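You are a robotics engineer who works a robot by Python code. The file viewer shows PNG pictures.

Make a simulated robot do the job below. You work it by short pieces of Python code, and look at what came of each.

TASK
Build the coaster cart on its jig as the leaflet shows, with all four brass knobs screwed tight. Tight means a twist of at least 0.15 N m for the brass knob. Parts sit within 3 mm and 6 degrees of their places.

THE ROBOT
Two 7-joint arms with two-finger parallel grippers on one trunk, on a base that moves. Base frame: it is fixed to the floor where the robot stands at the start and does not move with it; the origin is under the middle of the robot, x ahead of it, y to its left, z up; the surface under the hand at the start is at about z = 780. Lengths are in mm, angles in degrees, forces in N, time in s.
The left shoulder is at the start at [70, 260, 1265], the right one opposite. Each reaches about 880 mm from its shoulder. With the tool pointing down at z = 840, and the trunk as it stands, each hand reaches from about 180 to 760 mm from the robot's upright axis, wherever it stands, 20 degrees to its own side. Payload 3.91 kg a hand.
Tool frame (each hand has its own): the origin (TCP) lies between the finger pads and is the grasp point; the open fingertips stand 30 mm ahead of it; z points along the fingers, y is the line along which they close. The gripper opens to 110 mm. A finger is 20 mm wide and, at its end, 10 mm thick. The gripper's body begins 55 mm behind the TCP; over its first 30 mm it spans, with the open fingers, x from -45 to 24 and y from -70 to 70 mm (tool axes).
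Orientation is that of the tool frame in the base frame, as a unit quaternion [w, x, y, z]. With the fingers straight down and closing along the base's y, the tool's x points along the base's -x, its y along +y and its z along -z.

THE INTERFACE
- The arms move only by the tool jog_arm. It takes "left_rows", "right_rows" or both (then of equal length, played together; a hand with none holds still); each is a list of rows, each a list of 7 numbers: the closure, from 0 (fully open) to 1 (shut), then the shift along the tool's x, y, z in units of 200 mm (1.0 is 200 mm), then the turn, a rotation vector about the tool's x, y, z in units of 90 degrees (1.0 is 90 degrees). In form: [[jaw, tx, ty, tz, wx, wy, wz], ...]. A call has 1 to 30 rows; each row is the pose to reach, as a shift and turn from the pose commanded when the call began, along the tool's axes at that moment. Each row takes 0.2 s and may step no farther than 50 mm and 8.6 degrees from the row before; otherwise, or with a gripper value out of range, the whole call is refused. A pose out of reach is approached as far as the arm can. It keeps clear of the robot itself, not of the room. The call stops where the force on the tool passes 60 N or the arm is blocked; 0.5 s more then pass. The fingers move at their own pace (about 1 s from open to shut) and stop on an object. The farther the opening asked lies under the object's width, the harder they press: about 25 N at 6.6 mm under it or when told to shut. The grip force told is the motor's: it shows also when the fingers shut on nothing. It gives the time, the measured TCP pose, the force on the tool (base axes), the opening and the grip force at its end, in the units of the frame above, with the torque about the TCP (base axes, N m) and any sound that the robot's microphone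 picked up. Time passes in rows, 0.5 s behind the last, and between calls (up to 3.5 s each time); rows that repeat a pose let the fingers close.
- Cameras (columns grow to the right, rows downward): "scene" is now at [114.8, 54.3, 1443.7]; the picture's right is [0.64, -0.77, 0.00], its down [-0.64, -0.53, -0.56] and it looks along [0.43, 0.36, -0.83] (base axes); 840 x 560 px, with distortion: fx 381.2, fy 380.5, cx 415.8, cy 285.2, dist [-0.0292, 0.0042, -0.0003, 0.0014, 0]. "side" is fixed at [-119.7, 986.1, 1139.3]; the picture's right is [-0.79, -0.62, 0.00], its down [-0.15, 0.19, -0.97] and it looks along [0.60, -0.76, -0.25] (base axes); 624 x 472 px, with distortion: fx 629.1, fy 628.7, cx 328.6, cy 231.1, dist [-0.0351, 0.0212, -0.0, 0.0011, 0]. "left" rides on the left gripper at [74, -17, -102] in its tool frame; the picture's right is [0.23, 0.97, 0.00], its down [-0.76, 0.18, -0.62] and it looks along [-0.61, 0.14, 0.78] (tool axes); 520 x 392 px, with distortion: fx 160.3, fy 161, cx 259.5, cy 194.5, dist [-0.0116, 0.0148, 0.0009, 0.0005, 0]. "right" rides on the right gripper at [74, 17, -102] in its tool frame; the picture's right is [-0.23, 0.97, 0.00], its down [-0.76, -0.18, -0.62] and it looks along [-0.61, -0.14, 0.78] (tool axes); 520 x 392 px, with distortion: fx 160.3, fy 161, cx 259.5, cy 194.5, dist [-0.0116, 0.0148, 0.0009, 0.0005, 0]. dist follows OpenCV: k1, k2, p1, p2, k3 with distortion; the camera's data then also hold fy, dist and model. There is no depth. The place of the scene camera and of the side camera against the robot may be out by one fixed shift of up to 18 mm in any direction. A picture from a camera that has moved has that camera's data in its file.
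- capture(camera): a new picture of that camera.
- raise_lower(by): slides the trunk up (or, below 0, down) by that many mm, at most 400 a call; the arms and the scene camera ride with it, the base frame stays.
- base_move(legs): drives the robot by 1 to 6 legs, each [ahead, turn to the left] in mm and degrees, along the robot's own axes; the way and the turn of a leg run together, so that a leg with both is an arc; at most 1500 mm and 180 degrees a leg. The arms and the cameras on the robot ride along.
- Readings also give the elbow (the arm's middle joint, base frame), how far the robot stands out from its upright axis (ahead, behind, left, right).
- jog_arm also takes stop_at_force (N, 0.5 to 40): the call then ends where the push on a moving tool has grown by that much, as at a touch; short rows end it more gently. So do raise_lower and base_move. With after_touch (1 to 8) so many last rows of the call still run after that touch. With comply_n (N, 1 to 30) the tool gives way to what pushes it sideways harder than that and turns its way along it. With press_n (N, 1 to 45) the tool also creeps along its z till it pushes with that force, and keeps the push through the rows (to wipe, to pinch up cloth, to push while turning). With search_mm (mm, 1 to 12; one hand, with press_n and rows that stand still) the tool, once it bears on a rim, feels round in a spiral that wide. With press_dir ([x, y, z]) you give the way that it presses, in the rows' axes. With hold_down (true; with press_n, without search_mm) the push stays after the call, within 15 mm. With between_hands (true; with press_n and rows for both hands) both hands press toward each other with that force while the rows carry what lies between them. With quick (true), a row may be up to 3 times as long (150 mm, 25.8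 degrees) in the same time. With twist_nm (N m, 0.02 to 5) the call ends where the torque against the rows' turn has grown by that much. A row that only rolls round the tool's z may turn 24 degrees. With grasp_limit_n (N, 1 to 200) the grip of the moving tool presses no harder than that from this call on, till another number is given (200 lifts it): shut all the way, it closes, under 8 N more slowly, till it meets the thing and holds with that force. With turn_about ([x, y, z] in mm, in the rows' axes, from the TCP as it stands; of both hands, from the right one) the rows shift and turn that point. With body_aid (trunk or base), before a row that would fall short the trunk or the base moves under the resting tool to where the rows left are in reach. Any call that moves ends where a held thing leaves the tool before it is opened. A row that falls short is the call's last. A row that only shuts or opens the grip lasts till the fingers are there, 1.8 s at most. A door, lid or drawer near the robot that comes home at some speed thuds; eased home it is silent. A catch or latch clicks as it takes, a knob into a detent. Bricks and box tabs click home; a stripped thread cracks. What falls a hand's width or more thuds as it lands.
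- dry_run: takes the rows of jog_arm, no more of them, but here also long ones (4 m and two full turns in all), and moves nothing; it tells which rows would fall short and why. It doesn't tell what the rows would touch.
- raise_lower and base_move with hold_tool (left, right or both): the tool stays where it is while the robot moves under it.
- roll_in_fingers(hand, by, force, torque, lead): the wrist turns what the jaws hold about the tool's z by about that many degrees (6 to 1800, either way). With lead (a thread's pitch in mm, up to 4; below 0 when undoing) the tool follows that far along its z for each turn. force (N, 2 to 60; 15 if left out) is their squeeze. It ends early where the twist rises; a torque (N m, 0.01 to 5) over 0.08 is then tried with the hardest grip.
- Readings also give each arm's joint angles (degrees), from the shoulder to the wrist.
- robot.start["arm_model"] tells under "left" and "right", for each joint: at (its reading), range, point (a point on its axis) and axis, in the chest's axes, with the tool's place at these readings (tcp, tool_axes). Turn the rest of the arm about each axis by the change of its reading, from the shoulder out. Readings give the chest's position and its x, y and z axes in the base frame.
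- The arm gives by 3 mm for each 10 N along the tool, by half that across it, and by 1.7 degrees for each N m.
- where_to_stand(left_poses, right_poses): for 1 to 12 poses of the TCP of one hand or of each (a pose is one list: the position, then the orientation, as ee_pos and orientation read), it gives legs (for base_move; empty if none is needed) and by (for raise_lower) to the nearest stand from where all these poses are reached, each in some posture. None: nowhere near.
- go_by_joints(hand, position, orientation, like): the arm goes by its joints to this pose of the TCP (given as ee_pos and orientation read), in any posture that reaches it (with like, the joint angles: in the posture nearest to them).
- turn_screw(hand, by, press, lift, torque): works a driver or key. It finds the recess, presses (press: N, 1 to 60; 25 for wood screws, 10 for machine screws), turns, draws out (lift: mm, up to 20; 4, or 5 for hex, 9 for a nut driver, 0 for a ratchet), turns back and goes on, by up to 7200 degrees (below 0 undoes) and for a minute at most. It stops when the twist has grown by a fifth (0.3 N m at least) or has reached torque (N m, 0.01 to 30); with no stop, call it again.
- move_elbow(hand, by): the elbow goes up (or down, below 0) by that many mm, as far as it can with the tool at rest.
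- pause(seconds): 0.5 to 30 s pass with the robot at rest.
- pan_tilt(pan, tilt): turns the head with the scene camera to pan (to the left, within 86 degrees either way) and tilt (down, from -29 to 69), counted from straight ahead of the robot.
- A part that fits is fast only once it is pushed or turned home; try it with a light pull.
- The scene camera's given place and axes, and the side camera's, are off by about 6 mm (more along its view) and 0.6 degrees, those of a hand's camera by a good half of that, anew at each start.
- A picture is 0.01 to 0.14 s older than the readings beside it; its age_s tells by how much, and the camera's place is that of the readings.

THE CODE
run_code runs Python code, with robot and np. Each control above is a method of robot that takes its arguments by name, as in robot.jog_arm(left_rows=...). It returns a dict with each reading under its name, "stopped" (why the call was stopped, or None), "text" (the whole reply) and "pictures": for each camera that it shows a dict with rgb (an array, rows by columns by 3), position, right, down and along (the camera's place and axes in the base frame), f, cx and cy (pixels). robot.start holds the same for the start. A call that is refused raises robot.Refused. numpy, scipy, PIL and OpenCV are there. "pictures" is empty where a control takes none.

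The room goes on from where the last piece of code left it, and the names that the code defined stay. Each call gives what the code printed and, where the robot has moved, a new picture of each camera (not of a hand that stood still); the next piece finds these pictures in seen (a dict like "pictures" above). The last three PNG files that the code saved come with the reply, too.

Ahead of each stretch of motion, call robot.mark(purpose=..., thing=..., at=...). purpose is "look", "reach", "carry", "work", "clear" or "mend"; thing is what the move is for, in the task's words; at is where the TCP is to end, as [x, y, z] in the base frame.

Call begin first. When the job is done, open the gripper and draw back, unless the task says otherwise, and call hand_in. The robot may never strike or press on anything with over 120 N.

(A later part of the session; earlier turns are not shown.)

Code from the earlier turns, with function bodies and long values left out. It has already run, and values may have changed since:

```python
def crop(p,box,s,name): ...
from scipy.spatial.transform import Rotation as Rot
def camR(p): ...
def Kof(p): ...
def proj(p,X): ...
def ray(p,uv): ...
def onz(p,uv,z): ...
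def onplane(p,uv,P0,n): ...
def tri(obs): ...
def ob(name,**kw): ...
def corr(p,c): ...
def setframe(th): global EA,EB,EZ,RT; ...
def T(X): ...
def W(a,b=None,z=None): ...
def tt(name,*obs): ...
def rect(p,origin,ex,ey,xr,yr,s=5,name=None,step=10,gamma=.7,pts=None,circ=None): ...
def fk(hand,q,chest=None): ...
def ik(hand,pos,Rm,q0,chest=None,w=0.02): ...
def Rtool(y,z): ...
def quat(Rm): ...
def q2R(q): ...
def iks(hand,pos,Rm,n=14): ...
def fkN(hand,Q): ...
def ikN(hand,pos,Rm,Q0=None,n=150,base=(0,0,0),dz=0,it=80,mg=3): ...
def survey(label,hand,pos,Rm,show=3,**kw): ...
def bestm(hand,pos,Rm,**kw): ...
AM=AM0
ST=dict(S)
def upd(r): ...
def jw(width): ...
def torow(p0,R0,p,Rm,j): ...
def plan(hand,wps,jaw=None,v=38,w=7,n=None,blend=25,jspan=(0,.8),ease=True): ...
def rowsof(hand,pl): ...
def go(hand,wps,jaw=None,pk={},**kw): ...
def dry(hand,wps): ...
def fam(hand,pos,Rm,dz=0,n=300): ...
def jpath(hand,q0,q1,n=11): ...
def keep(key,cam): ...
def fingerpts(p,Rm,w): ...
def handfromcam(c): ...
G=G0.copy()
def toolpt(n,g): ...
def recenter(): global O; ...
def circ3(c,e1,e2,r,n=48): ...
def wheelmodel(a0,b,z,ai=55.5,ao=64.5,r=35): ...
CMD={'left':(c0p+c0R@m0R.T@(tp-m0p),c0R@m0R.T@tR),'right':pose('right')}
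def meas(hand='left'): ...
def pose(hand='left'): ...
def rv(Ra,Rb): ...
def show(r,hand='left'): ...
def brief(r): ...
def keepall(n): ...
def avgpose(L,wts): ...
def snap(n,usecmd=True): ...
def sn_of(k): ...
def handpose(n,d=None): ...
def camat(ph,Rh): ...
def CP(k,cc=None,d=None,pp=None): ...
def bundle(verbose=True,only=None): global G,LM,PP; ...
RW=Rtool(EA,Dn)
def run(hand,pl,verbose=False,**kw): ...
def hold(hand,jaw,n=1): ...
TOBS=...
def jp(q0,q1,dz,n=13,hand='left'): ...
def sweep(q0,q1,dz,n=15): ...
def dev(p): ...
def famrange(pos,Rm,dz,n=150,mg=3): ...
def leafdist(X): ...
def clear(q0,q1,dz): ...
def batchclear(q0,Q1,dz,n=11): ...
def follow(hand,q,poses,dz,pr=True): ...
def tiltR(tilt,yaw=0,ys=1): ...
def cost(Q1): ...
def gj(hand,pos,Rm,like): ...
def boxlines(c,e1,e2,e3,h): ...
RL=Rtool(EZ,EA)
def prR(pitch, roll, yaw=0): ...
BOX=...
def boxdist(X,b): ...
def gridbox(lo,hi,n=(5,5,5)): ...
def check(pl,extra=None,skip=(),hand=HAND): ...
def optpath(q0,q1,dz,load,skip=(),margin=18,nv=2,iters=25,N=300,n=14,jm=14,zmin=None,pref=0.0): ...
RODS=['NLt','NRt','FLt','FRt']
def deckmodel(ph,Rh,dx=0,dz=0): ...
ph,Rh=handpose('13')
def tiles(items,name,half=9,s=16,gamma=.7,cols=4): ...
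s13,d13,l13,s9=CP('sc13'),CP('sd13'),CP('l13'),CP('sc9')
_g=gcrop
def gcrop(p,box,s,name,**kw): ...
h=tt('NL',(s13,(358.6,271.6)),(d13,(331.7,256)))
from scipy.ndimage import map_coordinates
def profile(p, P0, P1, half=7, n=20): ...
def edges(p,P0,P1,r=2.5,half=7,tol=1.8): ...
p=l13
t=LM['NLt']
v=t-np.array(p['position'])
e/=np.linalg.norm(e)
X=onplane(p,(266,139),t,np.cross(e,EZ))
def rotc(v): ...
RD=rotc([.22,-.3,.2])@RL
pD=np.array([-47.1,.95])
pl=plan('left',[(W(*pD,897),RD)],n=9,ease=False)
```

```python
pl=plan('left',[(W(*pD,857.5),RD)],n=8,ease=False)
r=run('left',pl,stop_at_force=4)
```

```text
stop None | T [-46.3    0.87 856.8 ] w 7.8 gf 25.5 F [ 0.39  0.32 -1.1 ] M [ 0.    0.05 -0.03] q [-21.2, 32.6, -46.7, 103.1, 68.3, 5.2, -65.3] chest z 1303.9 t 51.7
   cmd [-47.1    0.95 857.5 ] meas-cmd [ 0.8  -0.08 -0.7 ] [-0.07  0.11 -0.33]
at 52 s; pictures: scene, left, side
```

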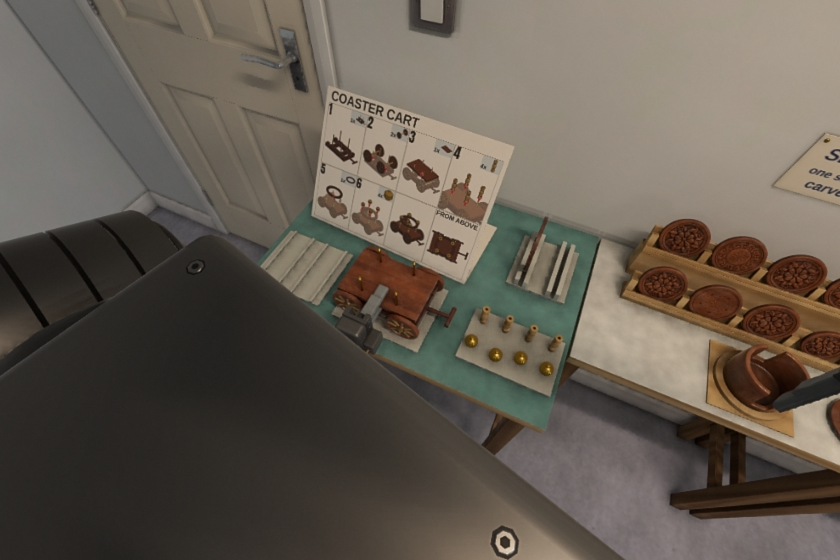

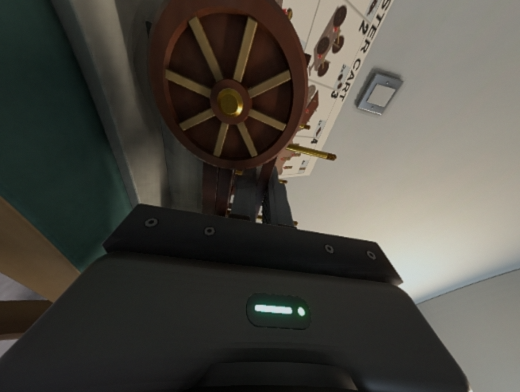

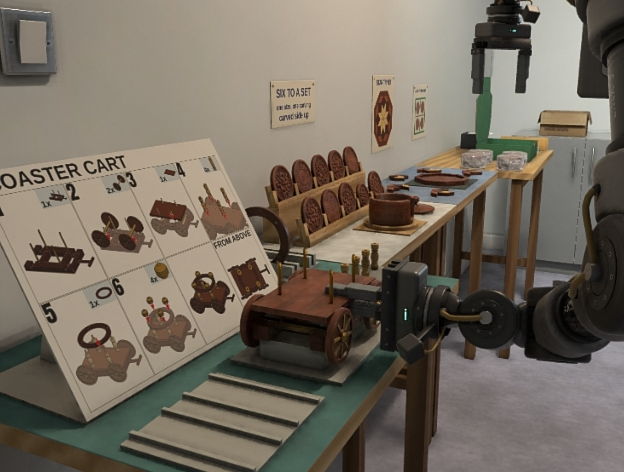

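```python
robot.mark(purpose='clear',thing='deck board',at=list(W(-95,1,855)))
j=jw(13.5)
pl=[(W(*pD,857.5),RD,j)]+[(W(a,pD[1],z),RD,j) for a,z in[(-52,857.5),(-59,857.5),(-66,857),(-72,855.5),(-78,854.5),(-84,854.5),(-90,854.5),(-95,854.5)]]
r=run('left',pl,stop_at_force=7,verbose=True)
```

```text
stop None | T [-95.32   0.82 854.3 ] w 13.6 gf 0.0 F [-0.44 -0.1   0.3 ] M [-0.07 -0.01  0.01] q [-27.9, 30.0, -45.3, 104.7, 69.2, 11.0, -67.0] chest z 1304.6 t 54.8
   cmd [-95.     0.95 854.5 ] meas-cmd [-0.32 -0.13 -0.2 ] [-0.28  0.25  0.24]
left joints allow a turn about the tool's z of: [100.0, -250.0]
at 55 s; pictures: scene, left, side
```

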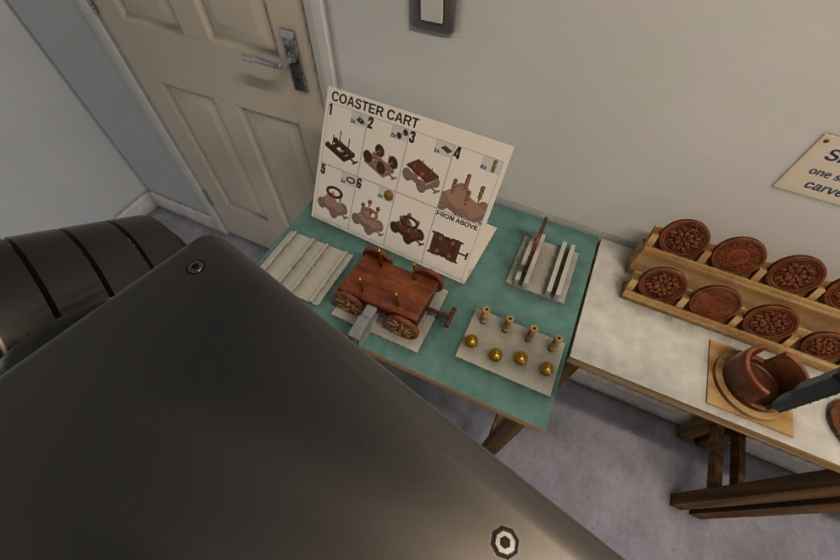

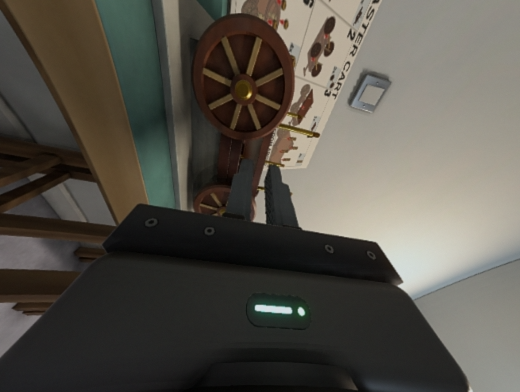

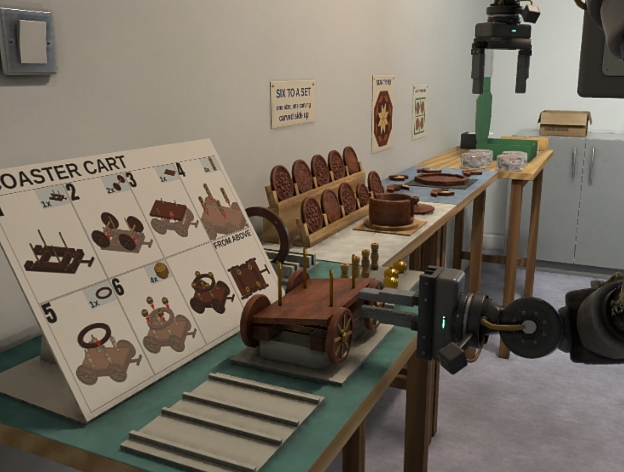

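```python
snap(14)
L=boxlines(W(0,0,838.4),EB,EA,EZ,(85,54,4))
gcrop(CP('sd14'),(230,235,430,385),6.5,'a.png',gamma=.6,step=0,lines=L[1:2])
gcrop(CP('l14'),(185,90,335,230),8,'b.png',gamma=.5)
gcrop(CP('sc14'),(325,235,465,355),8,'c.png',gamma=.7,step=0,lines=L[1:2])
```

```text
ee,cam,fk - cmd: [[-0.3, -0.1, -0.2], [0.8, 0.5, 1.7], [0.3, 0.2, 0.7]] [[-0.28, 0.25, 0.24], [-0.33, 0.11, 0.08], [-0.1, 0.11, 0.21]]
at 55 s; pictures: a.png, b.png, c.png
```

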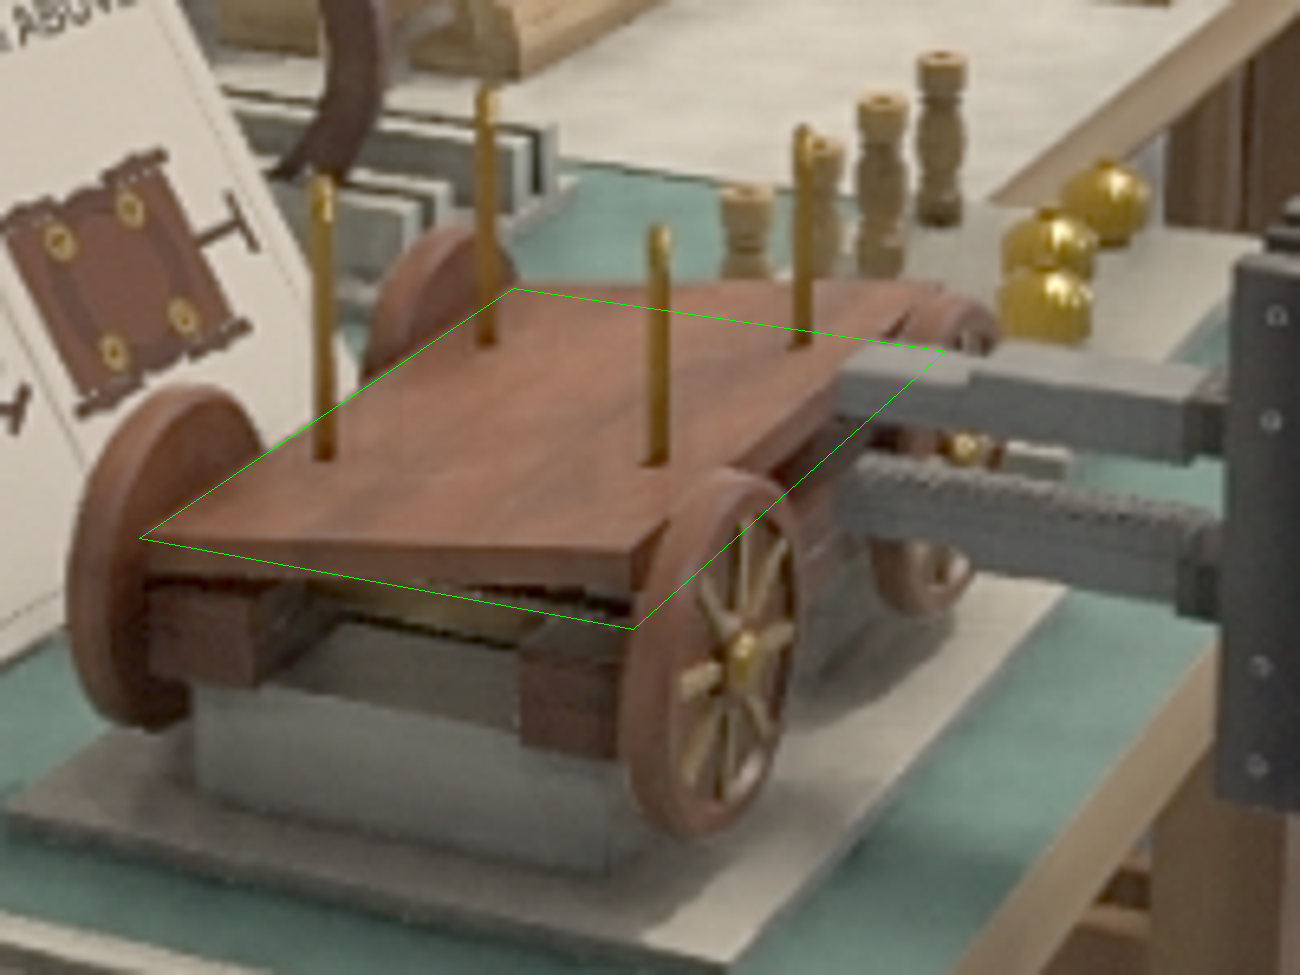

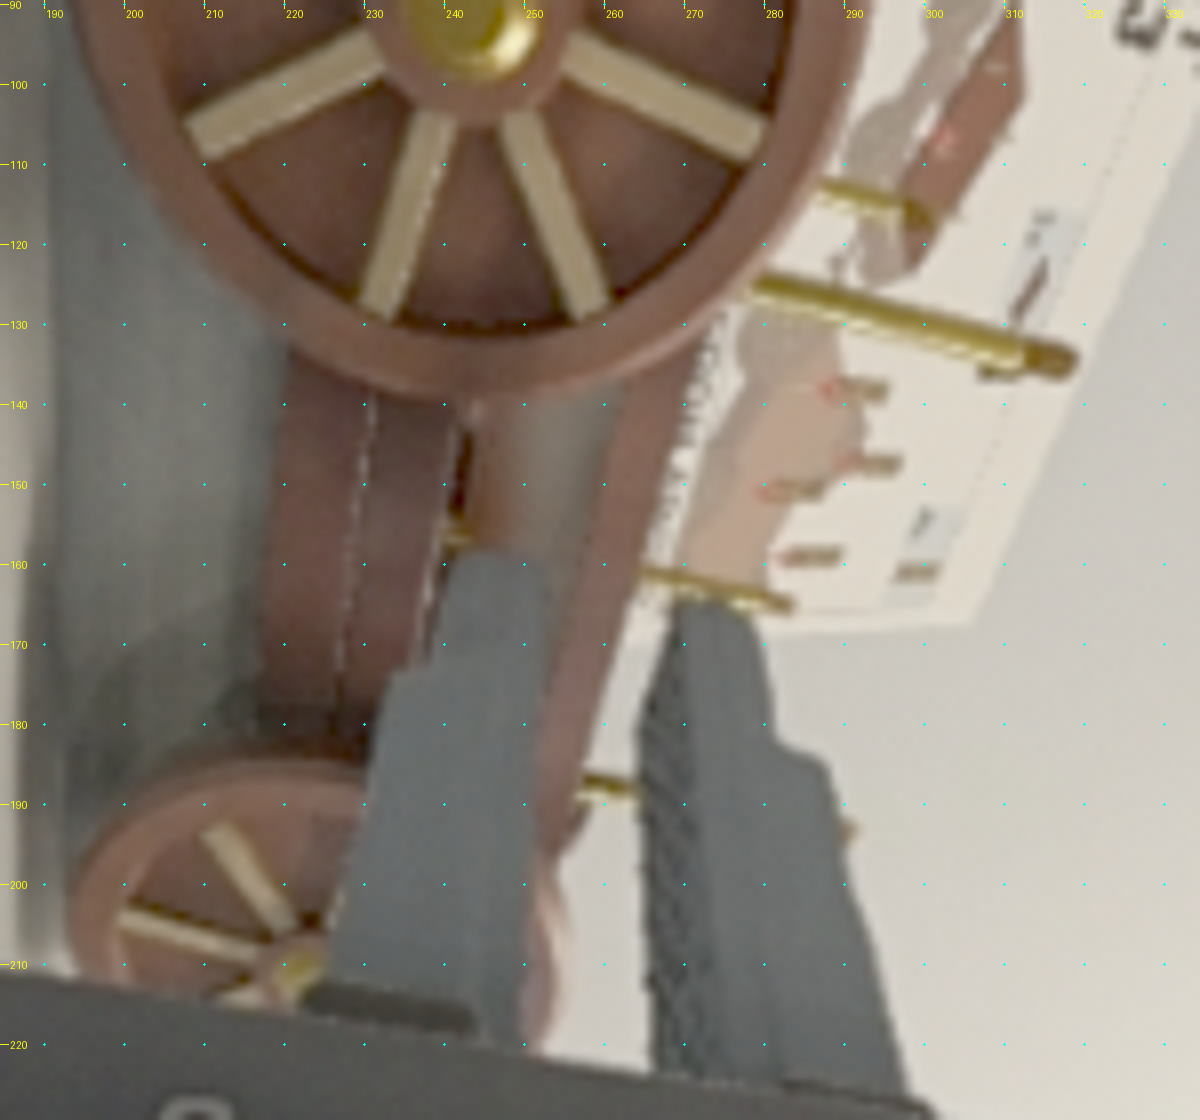

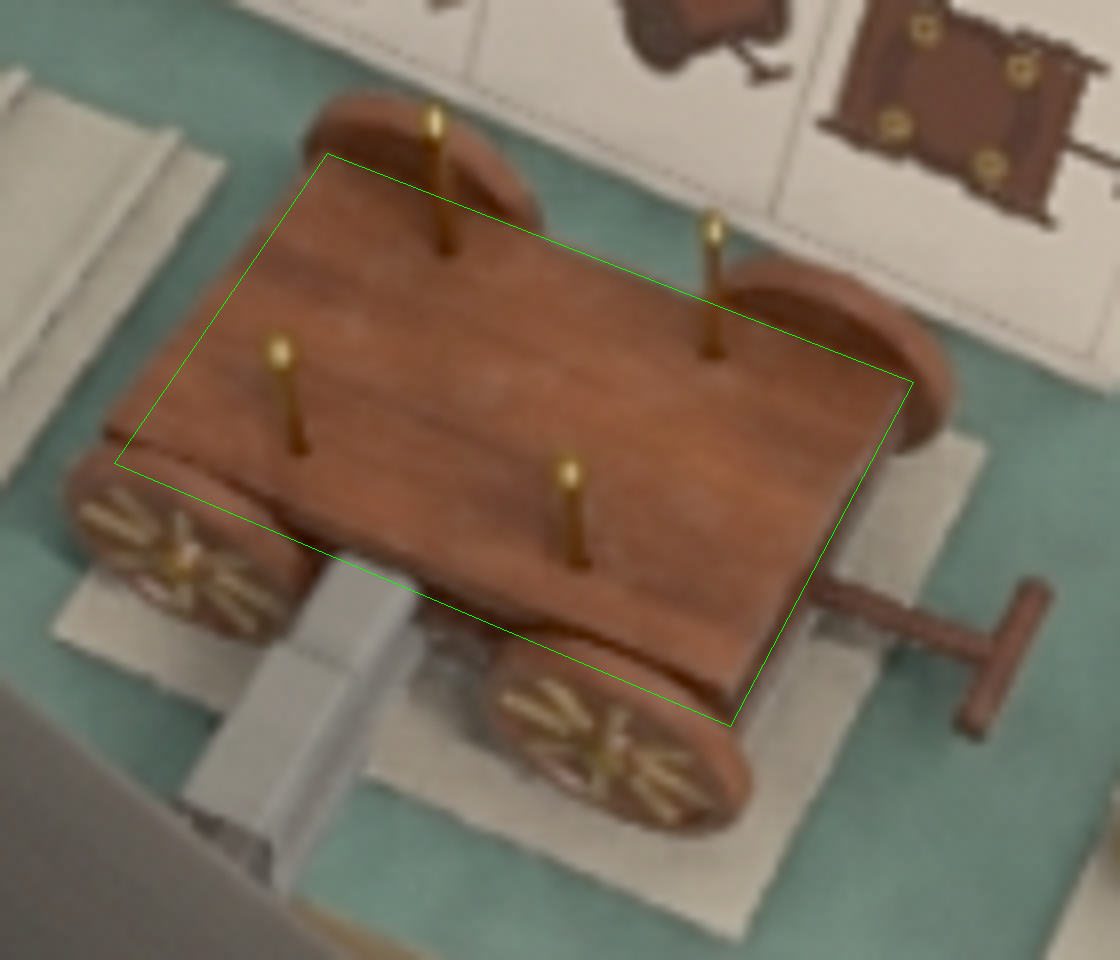

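```python
robot.mark(purpose='work',thing='deck board',at=list(W(-68,1,853)))
r=go('left',[(W(-94,1,875),RD),(W(-68,1,875),RD)],jaw=jw(1),pk=dict(v=14,blend=6))
pl=plan('left',[(W(-68,1,849),RD)],n=7,ease=False)
r=run('left',pl,stop_at_force=10)
```

```text
stop None | T [-67.69   0.96 875.8 ] w 0.0 gf 18.2 F [-0.32  0.39  0.4 ] M [ 0.04 -0.01  0.05] q [-26.0, 31.8, -44.2, 108.8, 67.6, 7.1, -69.8] chest z 1304.6 t 56.5
   cmd [-68.   1. 875.] meas-cmd [ 0.31 -0.04  0.8 ] [ 0.07 -0.2   0.19]
stop None | T [-68.61   0.15 850.8 ] w 0.0 gf 18.5 F [-0.19 -1.19  6.8 ] M [-0.01 -0.09  0.03] q [-24.9, 29.6, -43.7, 102.2, 67.0, 9.7, -65.8] chest z 1303.9 t 58.3
   cmd [-68.   1. 849.] meas-cmd [-0.61 -0.85  1.8 ] [-0.22 -0.62  0.18]
at 58 s; pictures: scene, left, side
```

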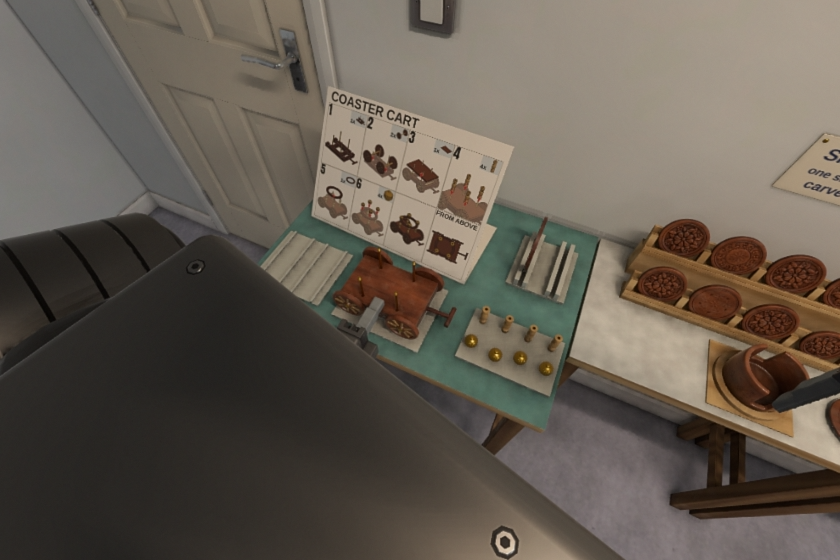

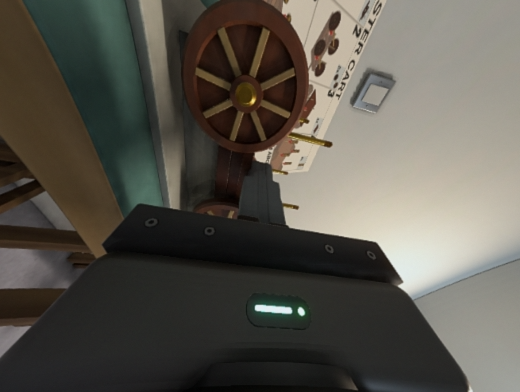

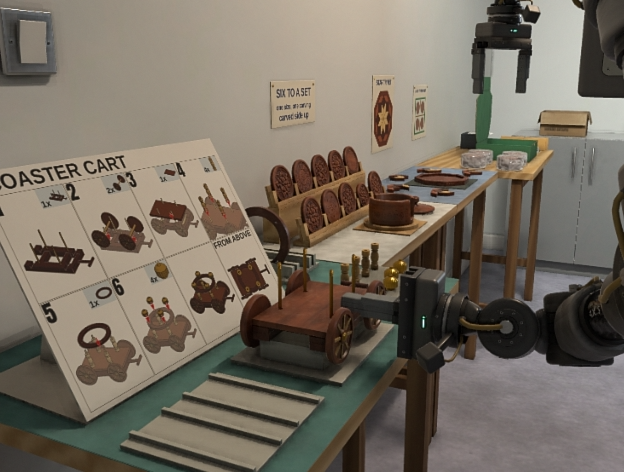

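```python
snap(15)
L=boxlines(W(0,0,838.2),EB,EA,EZ,(85,54,3.8))
gcrop(CP('sd15'),(230,235,430,385),6,'a.png',gamma=.6,step=0,lines=L[1:2])
def best(pos,Rm,dz,n=50):
    Q,e,pts=ikN('left',pos,Rm,n=n,dz=dz,it=40,mg=2);rg=np.array(AM['left']['range'])
    k=(e<1)&(Q[:,1]<85)&(Q[:,2]<70)
    if not k.any(): return None,-1
    Q=Q[k];mg=np.minimum(Q-rg[:,0],rg[:,1]-Q).min(1);i=np.argmax(mg);return Q[i],mg[i]
tg={'p1':(40,-193,826),'p4':(40,-337,826),'NLlo':(-38,38,880),'NLhi':(-38,38,955),'NRhi':(-38,-38,955),'FLhi':(38,38,955),'FRhi':(38,-38,955),'FRlo':(38,-38,880)}
print(list(tg))
for dz in[40,120]:
  for tau in[20,35]:
    for yaw in[0,-35,-70]:
        Rm=tiltR(tau,yaw);o=[]
        for k,v in tg.items():
            q,m=best(W(*v)-20*Rm[:,2],Rm,dz,30);o.append('   -   ' if q is None else f'{m:2.0f}({q[2]:4.0f})')
        print(dz,tau,yaw,*o)
```

```text
ee,cam,fk - cmd: [[-0.6, -0.8, 1.8], [-1.0, 0.0, 2.8], [-0.6, -1.7, 1.2]] [[-0.22, -0.62, 0.18], [-0.26, -0.59, 0.19], [-0.08, -0.55, 0.18]]
['p1', 'p4', 'NLlo', 'NLhi', 'NRhi', 'FLhi', 'FRhi', 'FRlo']
40 20 0 18( -36) 18( -49) 10(-117)    -       -     9(-119)    -    10(  18)
40 20 -35 35(-110) 21(-122) 14( -19)  4( -93)    -    19( -74) 14( -84) 24( -97)
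40 20 -70 40(-107) 38(-109) 21( -34) 13( -25)  8(-137) 27(-114) 23(-103) 20( -62)
40 35 0 28( -61) 23( -71)  8( -45)    -       -     7(-109)  6( -68) 16( -13)
40 35 -35 31( -24) 42( -58) 14(  19)  4(  27)    -    15( -21) 11( -98) 21( -26)
40 35 -70 38( -71) 46( -85) 25( -26) 16(  25) 10( -91) 30( -29) 24( -43) 32( -81)
120 20 0 35( -31) 27( -49) 23( -35) 11(  -7) 10(  12) 12( -63) 11(  -4) 25(  -2)
120 20 -35 35( -76) 32( -47) 26( -35) 15( -18) 12(-114) 27( -80) 24(-102) 35( -79)
120 20 -70 43( -95) 38(-105) 32( -61) 22( -40) 15( -45) 31( -77) 31(-105) 41( -91)
120 35 0 43( -59) 34( -80) 21(  30)  8( -36)  7( -63) 18( -24) 17(  -8) 29( -94)
120 35 -35 44( -40) 43( -85) 27(   1) 15(  17) 11(-102) 25( -12) 22( -11) 33( -22)
120 35 -70 52( -71) 46( -70) 38( -23) 27(  -2) 21( -11) 39( -36) 33( -40) 44( -51)
at 58 s; pictures: a.png
```

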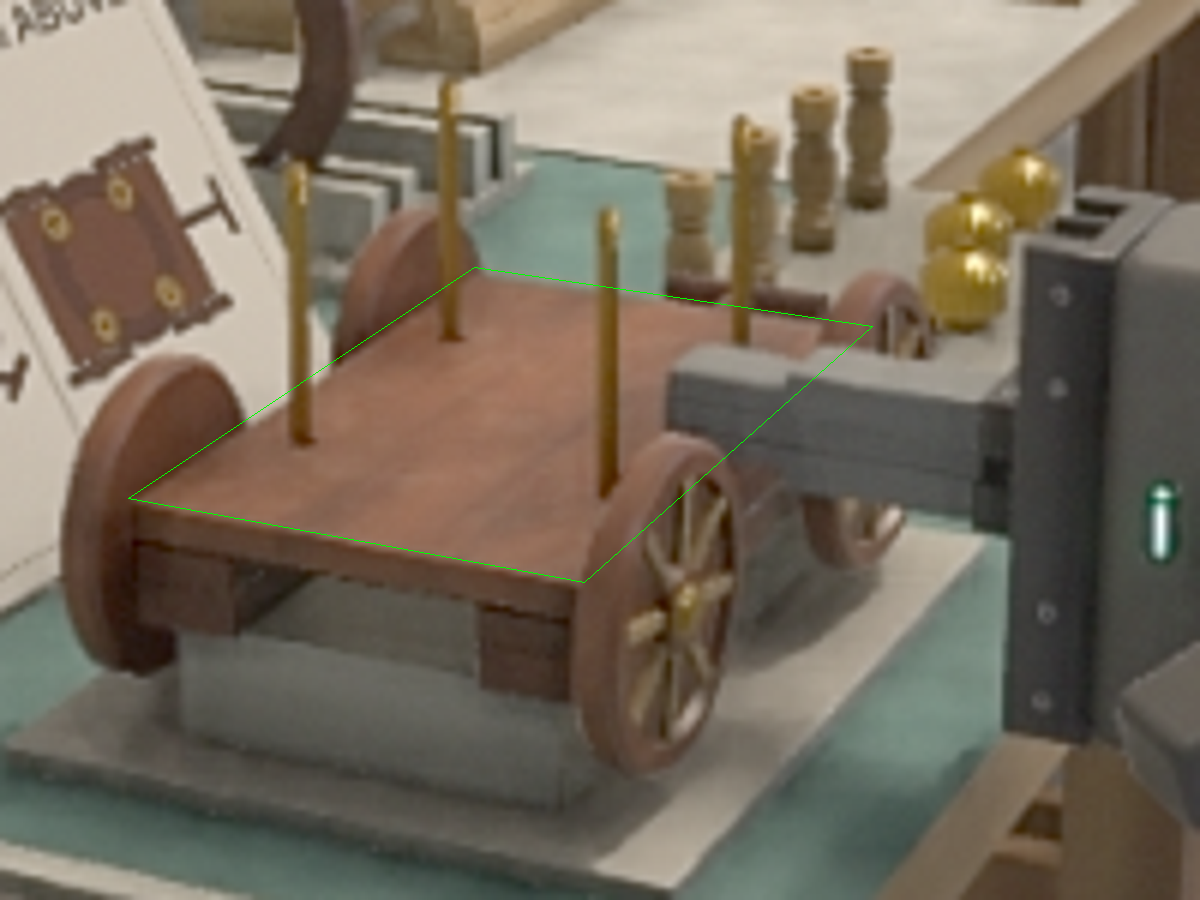

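```python
robot.mark(purpose='clear',thing='deck board',at=list(W(-68,1,924)))
r=upd(robot.raise_lower(by=75));CMD['left']=(CMD['left'][0]+75*EZ,CMD['left'][1]);CMD['right']=(CMD['right'][0]+75*EZ,CMD['right'][1]);show(r)
DZ=ST['chest position'][2]-1265.2
ob('NLt',l13=(252.5,133.3));ob('FLt',l13=(254.7,110.1));ob('FLb',l13=(184.3,91.3));ob('FRb',l13=(187,159.5))
TOBS+=[('sd13','s4',(390.2,226.9),.3),('sd13','s3',(389.9,243.2),.3),('sd13','s2',(389,282),.3),('sd13','s1',(388.5,297.6),.3)]
for n,uv in dict(JNR=(417,351.7),JFR=(448.3,290.3),p1=(486.1,308.7),p2=(509.6,318.0),p3=(533.8,327.7),p4=(558.7,337.6),k1=(470.9,340.5),k2=(495.1,354.4),k3=(520.1,357.6),k4=(546.1,368.4),MNL=(454.8,355.4),MNR=(550.2,396.4)).items(): ob(n,sc13=uv)
bundle(only=RODS+['p1','p2','p3','p4','k1','k2','k3','k4'])
```

```text
stop None | T [-68.25   0.78 923.  ] w 0.0 gf 18.5 F [ 0.61 -0.05 -0.5 ] M [-0.02 -0.04  0.01] q [-24.9, 29.8, -44.0, 102.5, 67.2, 9.3, -66.0] chest z 1376.7 t 59.8
   cmd [-68.   1. 924.] meas-cmd [-0.25 -0.22 -1.  ] [ 0.12 -0.26  0.24]
scene [-12.59  -3.9   -2.6    0.81  -0.58  -0.47]
side [ -8.47 -11.99 -11.34   0.12  -0.03   0.05]
left [-0.49 -0.42 -3.31  0.04 -0.64  0.39]
right [ 1.18 -3.66 -2.03 -0.25  0.02  0.2 ]
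G [ 22.86  45.91  25.23 -64.14   9.44  29.78  55.73] cost 69.7759557948416
l1 tool res [[-0.1, -0.1], [0.0, -0.1], [0.1, -0.1], [-0.2, 0.0], [0.4, 0.3], [0.3, 0.3], [-0.1, -0.6], [0.2, -0.2]]
sd0 tool res [[-0.1, 0.0], [-0.3, -0.1], [0.1, -0.3], [-0.0, -0.3], [0.1, 0.3], [-0.0, 0.1]]
sd1 tool res [[0.2, 0.0], [0.1, 0.0], [-0.0, 0.0], [0.1, 0.1], [0.7, -0.3], [-0.0, -0.2], [-0.4, -0.1]]
sd13 tool res [[0.1, 0.1], [-0.0, 0.0], [-0.0, -0.1], [0.1, -0.3]]
sd3 tool res [[0.1, -0.2], [0.1, -0.3], [-0.1, 0.3], [0.1, 0.1]]
sd5 tool res [[-0.1, -0.2], [-0.1, -0.1], [0.1, 0.1], [-0.2, 0.2]]
sd6 tool res [[-0.2, -0.1], [0.0, -0.1], [-0.0, -0.1], [-0.1, 0.2]]
sd7 tool res [[0.0, -0.1], [0.2, 0.0], [0.1, -0.0], [0.0, 0.1]]
{'0': [-0.45, 0.3, -0.38, 0.01, -0.06, -0.02], '1': [0.47, 0.25, 0.21, -0.05, 0.04, 0.05], '3': [-0.06, -0.24, -0.04, 0.02, 0.09, 0.07], '5': [-0.23, -0.21, 0.27, 0.02, 0.01, 0.02], '6': [-0.21, -0.25, -0.16, 0.04, -0.03, 0.02], '7': [0.44, 0.37, 0.1, -0.03, 0.04, 0.0], '10': [-0.2, -0.11, -0.14, 0.0, 0.03, -0.01], '13': [0.18, -0.21, -0.04, 0.04, -0.05, -0.01]}
NLt [-37.66  38.04 906.38] sd [0.3 0.4 0.4] {'sc0': 0.5, 'l0': 0.2, 'sd0': 0.5, 'l3': 0.2, 'sc6': 0.2, 'l13': 0.3}
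NRt [-37.72 -37.55 906.41] sd [0.4 0.4 0.4] {'sc0': 0.2, 'l0': 0.3, 'sd0': 0.1, 'l3': 0.7, 'l5': 0.4, 'sc6': 0.2}
FLt [ 37.82  37.99 906.38] sd [0.4 0.4 0.4] {'sc0': 0.3, 'sd0': 0.5, 'l3': 0.3, 'sc6': 0.1, 'l7': 0.3, 'l13': 0.2}
FRt [ 37.76 -37.46 906.46] sd [0.4 0.4 0.4] {'sc0': 0.6, 'l0': 0.8, 'sd0': 0.9, 'r0': 0.3, 'l3': 0.3, 'l5': 0.3, 'sc6': 0.1}
p1 [  40.09 -192.96  837.59] sd [0.7 0.7 0.6] {'sc0': 0.0, 'r0': 0.2, 'l0': 0.1, 'sd0': 0.3, 'sc13': 0.2}
p2 [  39.98 -240.79  837.58] sd [0.7 0.7 0.7] {'sc0': 0.1, 'r0': 0.2, 'l0': 0.2, 'sd0': 0.3, 'l10': 0.2, 'sc13': 0.2}
p3 [  39.95 -288.83  837.54] sd [0.7 0.8 0.7] {'sc0': 0.2, 'r0': 0.1, 'l0': 0.2, 'sd0': 0.2, 'l10': 0.1, 'sc13': 0.2}
p4 [  39.78 -336.73  837.51] sd [0.8 0.9 0.7] {'sc0': 0.1, 'r0': 0.2, 'l0': 0.2, 'sd0': 0.1, 'l10': 0.1, 'sc13': 0.1}
k1 [ -17.83 -187.96  799.16] sd [0.6 0.7 0.7] {'sc0': 0.0, 'r0': 0.1, 'l0': 0.1, 'sd0': 0.1, 'sc13': 0.0}
k2 [ -25.19 -240.63  799.14] sd [0.7 0.8 0.7] {'sc0': 0.1, 'r0': 0.0, 'l0': 0.1, 'sd0': 0.1, 'sc13': 0.0}
k3 [ -11.02 -286.27  799.12] sd [0.7 0.9 0.7] {'sc0': 0.2, 'r0': 0.2, 'l0': 0.1, 'sd0': 0.2, 'sc13': 0.1}
k4 [ -10.95 -337.34  799.15] sd [0.8 1.  0.7] {'sc0': 0.1, 'r0': 0.2, 'sd0': 0.3, 'sc13': 0.0}
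at 60 s; pictures: scene, right, left, side
```

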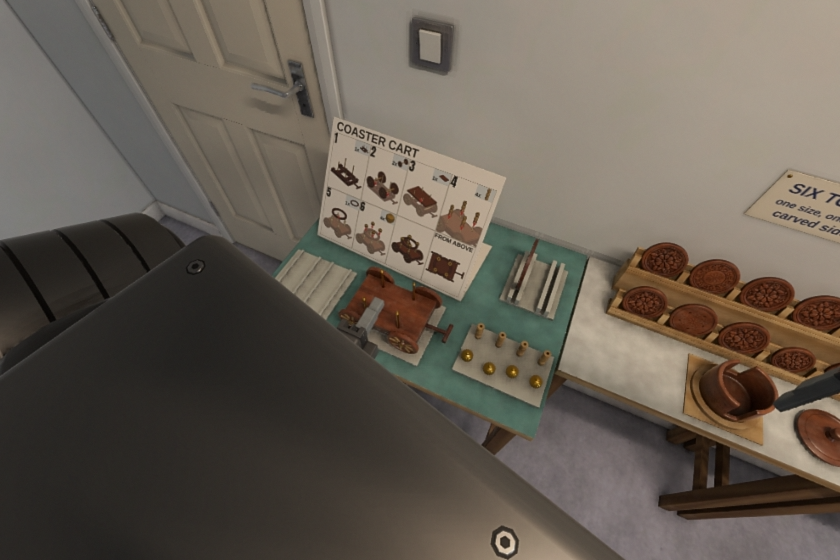

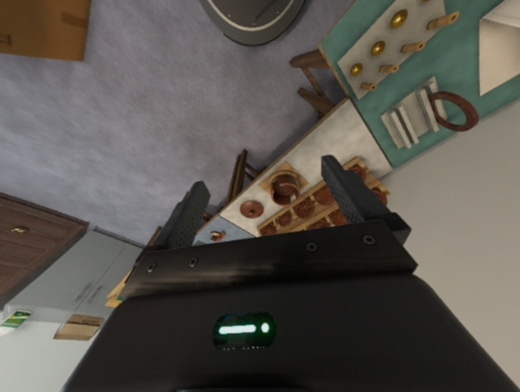

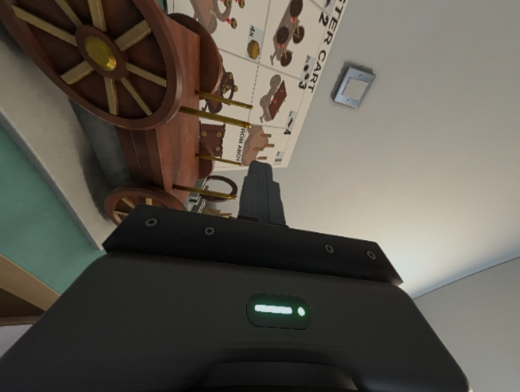

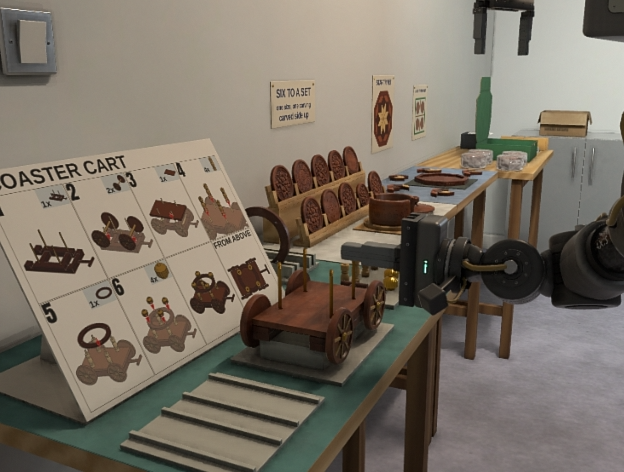

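```python
snap(16);recenter()
for n in['p1','p4']: print(n,famrange(LM[n]+EZ*55,RW,DZ))
for n in['FLt','NRt','NLt']: print(n,famrange(LM[n]+EZ*65,RW,DZ));print(n,famrange(LM[n]-EZ*7,RW,DZ))
BOX['rods']=([-41,-41,780],[41,41,907])
q0=np.array(ST['left_joint angles'])
q1=follow('left',[70,20,-95,95,-65,-20,100],[(LM['p1']+55*EZ,RW)],DZ)[0]
qs=follow('left',q0,[(W(-70,1,945),RD)],DZ)[0]
Qp,pp_,Rp=optpath(qs,q1,DZ,None,margin=25,iters=18,N=240)
for q,p,Rm in zip(Qp,pp_,Rp): print(q.round(0),T(p).round(0),'z',RT@Rm[:,2],'y',RT@Rm[:,1])
```

```text
ee,cam,fk - cmd: [[-0.2, -0.2, -1.0], [-0.5, -0.1, -0.1], [-0.6, -1.5, -0.9]] [[0.12, -0.26, 0.24], [-0.15, -0.14, 0.23], [-0.01, -0.27, 0.19]]
O [397.1  365.51   0.  ]
p1 [-24[  16  -14   16   92  -53 -112  -37]..24[  20    8  -35   92   53 -112  -95]] [80[ 59  25 -83  86 -81 -27  71]..139[  90   12 -144   94  -36   -3   94]]
p4 [-19[  29  -17    2   65  -75 -106    5]..20[  33  -11  -47   62   81 -107 -111]] [72[ 61   3 -82  62 -81 -28  68]..140[  88   -8 -144   75  -37   10  103]]
FLt [92[ 61  60 -78 107 -81 -17  58]..131[ 101   51 -143  110  -46   -7   66]]
FLt [-14[  12   -3   37  102  -27 -112  -87]..-10[  11   -2   33  102  -20 -112  -90]] [11[   6    9   12  102   21 -112 -109]..14[   6   11    9  102   27 -112 -112]] [84[ 41  54 -59  96 -81 -27  45]..138[  91   47 -144  101  -37   -9   64]]
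NRt [96[ 68  52 -92 124 -81 -22  84]..133[  99   41 -143  125  -45  -19   87]]
NRt [89[ 48  50 -76 113 -81 -32  71]..137[  88   38 -144  116  -38  -22   81]]
NLt [96[ 57  65 -79 123 -81 -22  69]..131[ 100   56 -144  124  -47  -18   72]]
NLt [88[ 33  59 -57 111 -81 -31  56]..136[  87   52 -142  115  -39  -21   66]]
[  40. -193.  893.] [  71.   24. -104.   89.  -67.  -17.   77.] err 0.0 elbow [  13.   20. 1252.] wrist [  40. -193. 1083.]
[-70.   1. 945.] [-27.  31. -43. 108.  66.   8. -69.] err 0.0 elbow [-426.  180. 1068.] wrist [-260.    0.  944.]
cost 739.0 clear [20. 26. 33. 36. 43. 46. 48. 49. 48. 45. 42. 41. 35. 36.]
[-27.  31. -43. 108.  66.   8. -69.] [-70.   1. 945.] z [1.   0.   0.01] y [-0.01 -0.    1.  ]
[-18.  36. -48. 112.  53.  -6. -55.] [-30. -72. 934.] z [ 0.96 -0.24 -0.16] y [0.22 0.23 0.95]
[ -9.  40. -53. 115.  39. -19. -41.] [ -17. -130.  929.] z [ 0.84 -0.44 -0.32] y [0.46 0.28 0.84]
[ -0.  44. -58. 117.  26. -29. -27.] [ -18. -165.  926.] z [ 0.71 -0.54 -0.46] y [0.65 0.23 0.73]
[  9.  48. -63. 119.  14. -37. -13.] [ -20. -178.  924.] z [ 0.59 -0.57 -0.57] y [0.76 0.15 0.64]
[ 17.  50. -67. 120.   3. -41.  -1.] [ -16. -181.  926.] z [ 0.51 -0.57 -0.64] y [0.82 0.09 0.57]
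[ 26.  52. -72. 119.  -8. -41.  12.] [  -8. -181.  929.] z [ 0.45 -0.56 -0.69] y [0.86 0.05 0.52]
[ 34.  52. -76. 118. -17. -38.  23.] [   0. -182.  929.] z [ 0.38 -0.56 -0.74] y [0.89 0.02 0.45]
[ 42.  51. -80. 115. -26. -34.  34.] [   7. -185.  925.] z [ 0.3  -0.54 -0.79] y [ 0.93 -0.    0.36]
[ 49.  48. -85. 111. -35. -30.  44.] [  10. -189.  916.] z [ 0.21 -0.5  -0.84] y [ 0.96 -0.03  0.26]
[ 55.  43. -90. 106. -43. -27.  53.] [  13. -193.  903.] z [ 0.13 -0.42 -0.9 ] y [ 0.99 -0.05  0.16]
[ 61.  38. -94. 101. -51. -23.  61.] [  17. -196.  893.] z [ 0.05 -0.31 -0.95] y [ 1.   -0.05  0.07]
[ 66.  31. -99.  95. -59. -20.  70.] [  25. -197.  888.] z [ 0.01 -0.17 -0.99] y [ 1.   -0.04  0.01]
[  71.   24. -104.   89.  -67.  -17.   77.] [  40. -193.  892.] z [-0. -0. -1.] y [ 1. -0.  0.]
at 60 s; pictures: none, as the robot has not moved
```

```python
pP=T(LM['p1'])
wps=[(W(-66,-10,946),RD),(W(-25,-120,940),Rp[2]),(W(-12,-175,935),Rp[5]),(W(15,-190,918),Rp[9]),(W(pP[0],pP[1],888),RW)]
pl=plan('left',wps,v=40,w=7.4,blend=22,jaw=jw(32))
print(len(pl));check(pl);_=follow('left',ST['left_joint angles'],[x[:2] for x in pl],DZ)
ext=[(W(pP[0],pP[1],844),RW,1),(W(pP[0],pP[1],975),RW,1),(W(38,38,975),RW,1),(W(38,38,900),RW,1),(W(-38,-38,975),RW,1),(W(40,-337,900),RW,1),(W(40,-337,844),RW,1)]
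d=robot.dry_run(left_rows=rowsof('left',pl+ext))['text'];print(d)
```

```text
20
[-66.  -7. 938.] ['hand rods 6']
[-61. -22. 945.] ['hand rods 12']
[-54. -42. 944.] ['hand rods 8']
[-47. -61. 943.] ['hand rods 18']
[-40. -80. 942.] ['hand rods 36']
[-33. -99. 941.] ['hand cart 40']
[ -26. -118.  940.] ['hand cart 31']
[ -22. -132.  939.] ['hand rods 30']
[ -19. -146.  938.] ['hand rods 29']
[ -16. -160.  936.] ['hand rods 30']
[ -12. -172.  935.] ['hand rods 24']
[  -4. -179.  930.] ['hand rods 21']
[   5. -184.  925.] ['hand rods 23']
[  13. -189.  919.] ['hand rods 30']
[  19. -191.  913.] ['hand rods 39']
[  24. -191.  907.] ['hand cart 41']
[  30. -192.  900.] ['hand posts 35']
[  35. -193.  894.] ['hand posts 29']
[  38. -193.  890.] ['hand posts 26']
[  40. -193.  888.] ['hand posts 25']
[-66.  -7. 938.] [-26.  30. -43. 107.  66.   8. -69.] err 0.0 elbow [-423.  172. 1063.] wrist [-256.   -7.  937.]
[-61. -22. 945.] [-25.  31. -43. 111.  63.   4. -70.] err 0.0 elbow [-420.  176. 1064.] wrist [-251.  -15.  953.]
[-54. -42. 944.] [-24.  33. -44. 113.  58.  -1. -67.] err 0.0 elbow [-411.  183. 1067.] wrist [-242.  -20.  965.]
[-47. -61. 943.] [-23.  34. -44. 116.  53.  -6. -63.] err 0.0 elbow [-398.  190. 1069.] wrist [-231.  -25.  976.]
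[-40. -80. 942.] [-20.  36. -45. 117.  48. -11. -58.] err 0.0 elbow [-382.  196. 1071.] wrist [-218.  -29.  986.]
[-33. -99. 941.] [-18.  38. -46. 118.  43. -15. -51.] err 0.0 elbow [-363.  202. 1074.] wrist [-203.  -33.  993.]
[ -26. -118.  940.] [-14.  40. -47. 118.  37. -19. -44.] err 0.0 elbow [-342.  208. 1077.] wrist [-187.  -37. 1001.]
[ -22. -132.  939.] [-11.  42. -48. 120.  30. -26. -38.] err 0.0 elbow [-319.  214. 1083.] wrist [-171.  -42. 1015.]
[ -19. -146.  938.] [ -6.  44. -49. 121.  21. -33. -29.] err 0.0 elbow [-292.  218. 1090.] wrist [-153.  -49. 1030.]
[ -16. -160.  936.] [  0.  47. -50. 122.   9. -38. -18.] err 0.0 elbow [-260.  221. 1100.] wrist [-134.  -57. 1044.]
[ -12. -172.  935.] [  8.  48. -52. 121.  -5. -41.  -3.] err 0.0 elbow [-224.  218. 1111.] wrist [-112.  -66. 1056.]
[  -4. -179.  930.] [ 16.  48. -53. 119. -22. -41.  13.] err 0.0 elbow [-189.  209. 1121.] wrist [ -87.  -75. 1066.]
[   5. -184.  925.] [ 24.  46. -54. 116. -37. -39.  26.] err 0.0 elbow [-156.  194. 1129.] wrist [ -60.  -84. 1072.]
[  13. -189.  919.] [ 30.  44. -56. 111. -49. -35.  36.] err 0.0 elbow [-128.  174. 1135.] wrist [ -33.  -94. 1077.]
[  19. -191.  913.] [ 36.  41. -58. 107. -59. -36.  44.] err 0.0 elbow [-103.  150. 1140.] wrist [ -16. -111. 1082.]
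[  24. -191.  907.] [ 41.  37. -61. 103. -68. -37.  52.] err 0.0 elbow [ -79.  123. 1146.] wrist [  -3. -131. 1085.]
[  30. -192.  900.] [ 46.  33. -66.  98. -76. -36.  59.] err 0.0 elbow [ -58.   93. 1156.] wrist [  11. -152. 1085.]
[  35. -193.  894.] [ 51.  29. -71.  92. -81. -34.  65.] err 0.0 elbow [ -38.   62. 1167.] wrist [  26. -173. 1083.]
[  38. -193.  890.] [ 55.  26. -77.  87. -82. -30.  68.] err 0.0 elbow [ -23.   41. 1183.] wrist [  35. -187. 1080.]
[  40. -193.  888.] [ 58.  25. -81.  85. -82. -28.  69.] err 0.0 elbow [ -16.   31. 1191.] wrist [  40. -193. 1078.]
every row is in reach
at 60 s; pictures: scene, side
```

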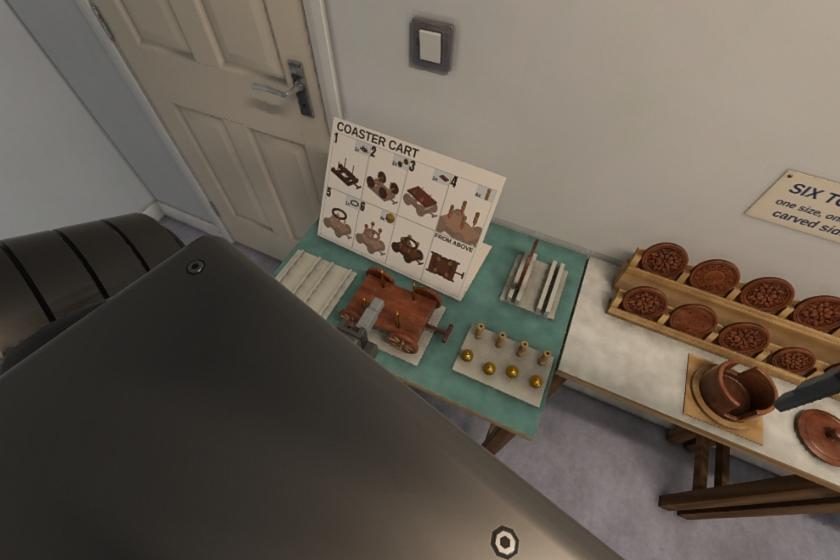

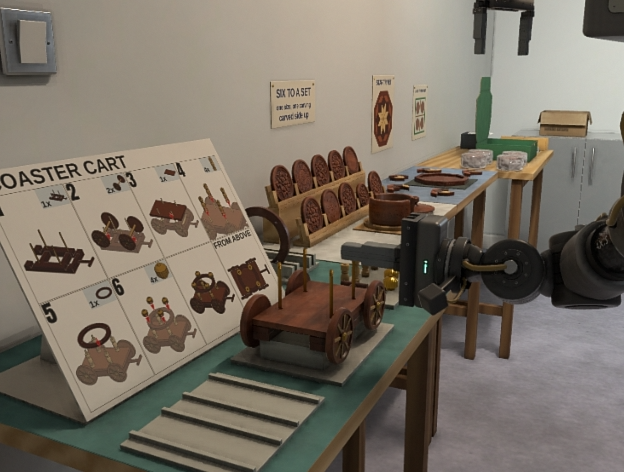

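```python
wps=[(W(-68,-10,952),RD),(W(-25,-120,960),Rp[2]),(W(-10,-175,958),Rp[5]),(W(17,-191,936),Rp[9]),(W(pP[0],pP[1],888),RW)]
pl=plan('left',wps,v=40,w=7.4,blend=22,jaw=jw(32))
d=robot.dry_run(left_rows=rowsof('left',pl+ext))['text'];print(d)
if 'every row' in d:
    robot.mark(purpose='reach',thing='first wooden post',at=list(W(pP[0],pP[1],844)))
    r=run('left',pl)
```

```text
every row is in reach
stop None | T [  39.55 -193.04  888.  ] w 32.1 gf 0.0 F [ 0.63 -0.36  0.3 ] M [ 0.01 -0.02  0.01] q [58.7, 24.9, -83.2, 85.2, -79.9, -27.2, 69.9] chest z 1379.3 t 64.4
   cmd [  40.01 -193.2   888.  ] meas-cmd [-0.46  0.15  0.  ] [0.02 0.16 0.06]
at 64 s; pictures: scene, left, side
```

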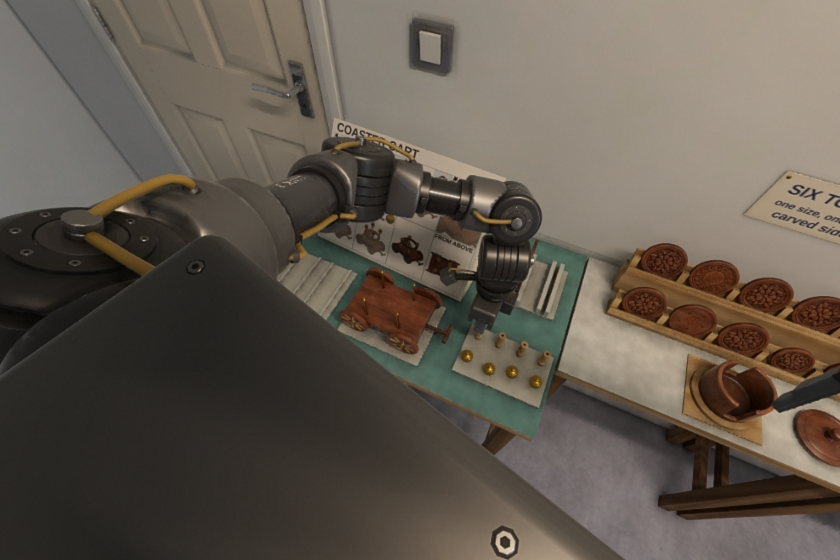

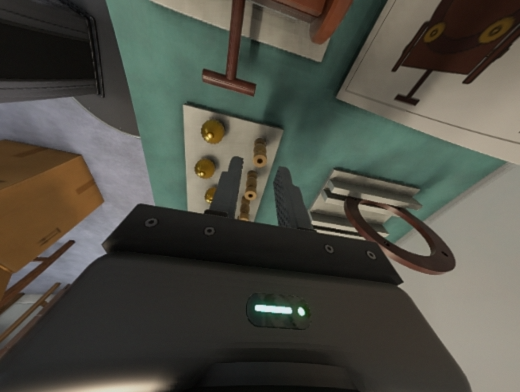

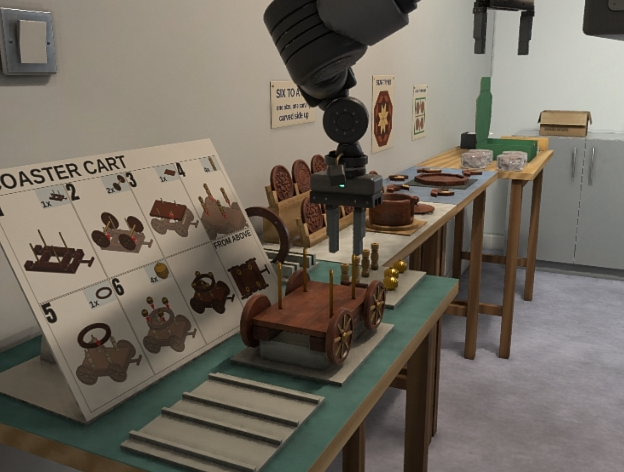

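```python
snap(17);l=CP('l17');d=CP('sd17')
tiles([(l,proj(l,LM[n])[0],n) for n in['p1','p2','p3','k1','k2','MNL','MFL','JFR']]+[(d,proj(d,handpose('17')[0]+handpose('17')[1]@np.array(toolpt(n,G)))[0],n) for n in['s4','s3','s2','s1']],'a.png',half=13,s=11)
gcrop(l,(295,155,475,290),7,'b.png',gamma=.6)
```

```text
ee,cam,fk - cmd: [[-0.5, 0.2, 0.0], [-0.3, 0.3, 0.2], [-2.2, 0.1, 0.5]] [[0.02, 0.16, 0.06], [-0.07, 0.04, 0.12], [-0.08, 0.14, 0.04]]
at 64 s; pictures: a.png, b.png
```

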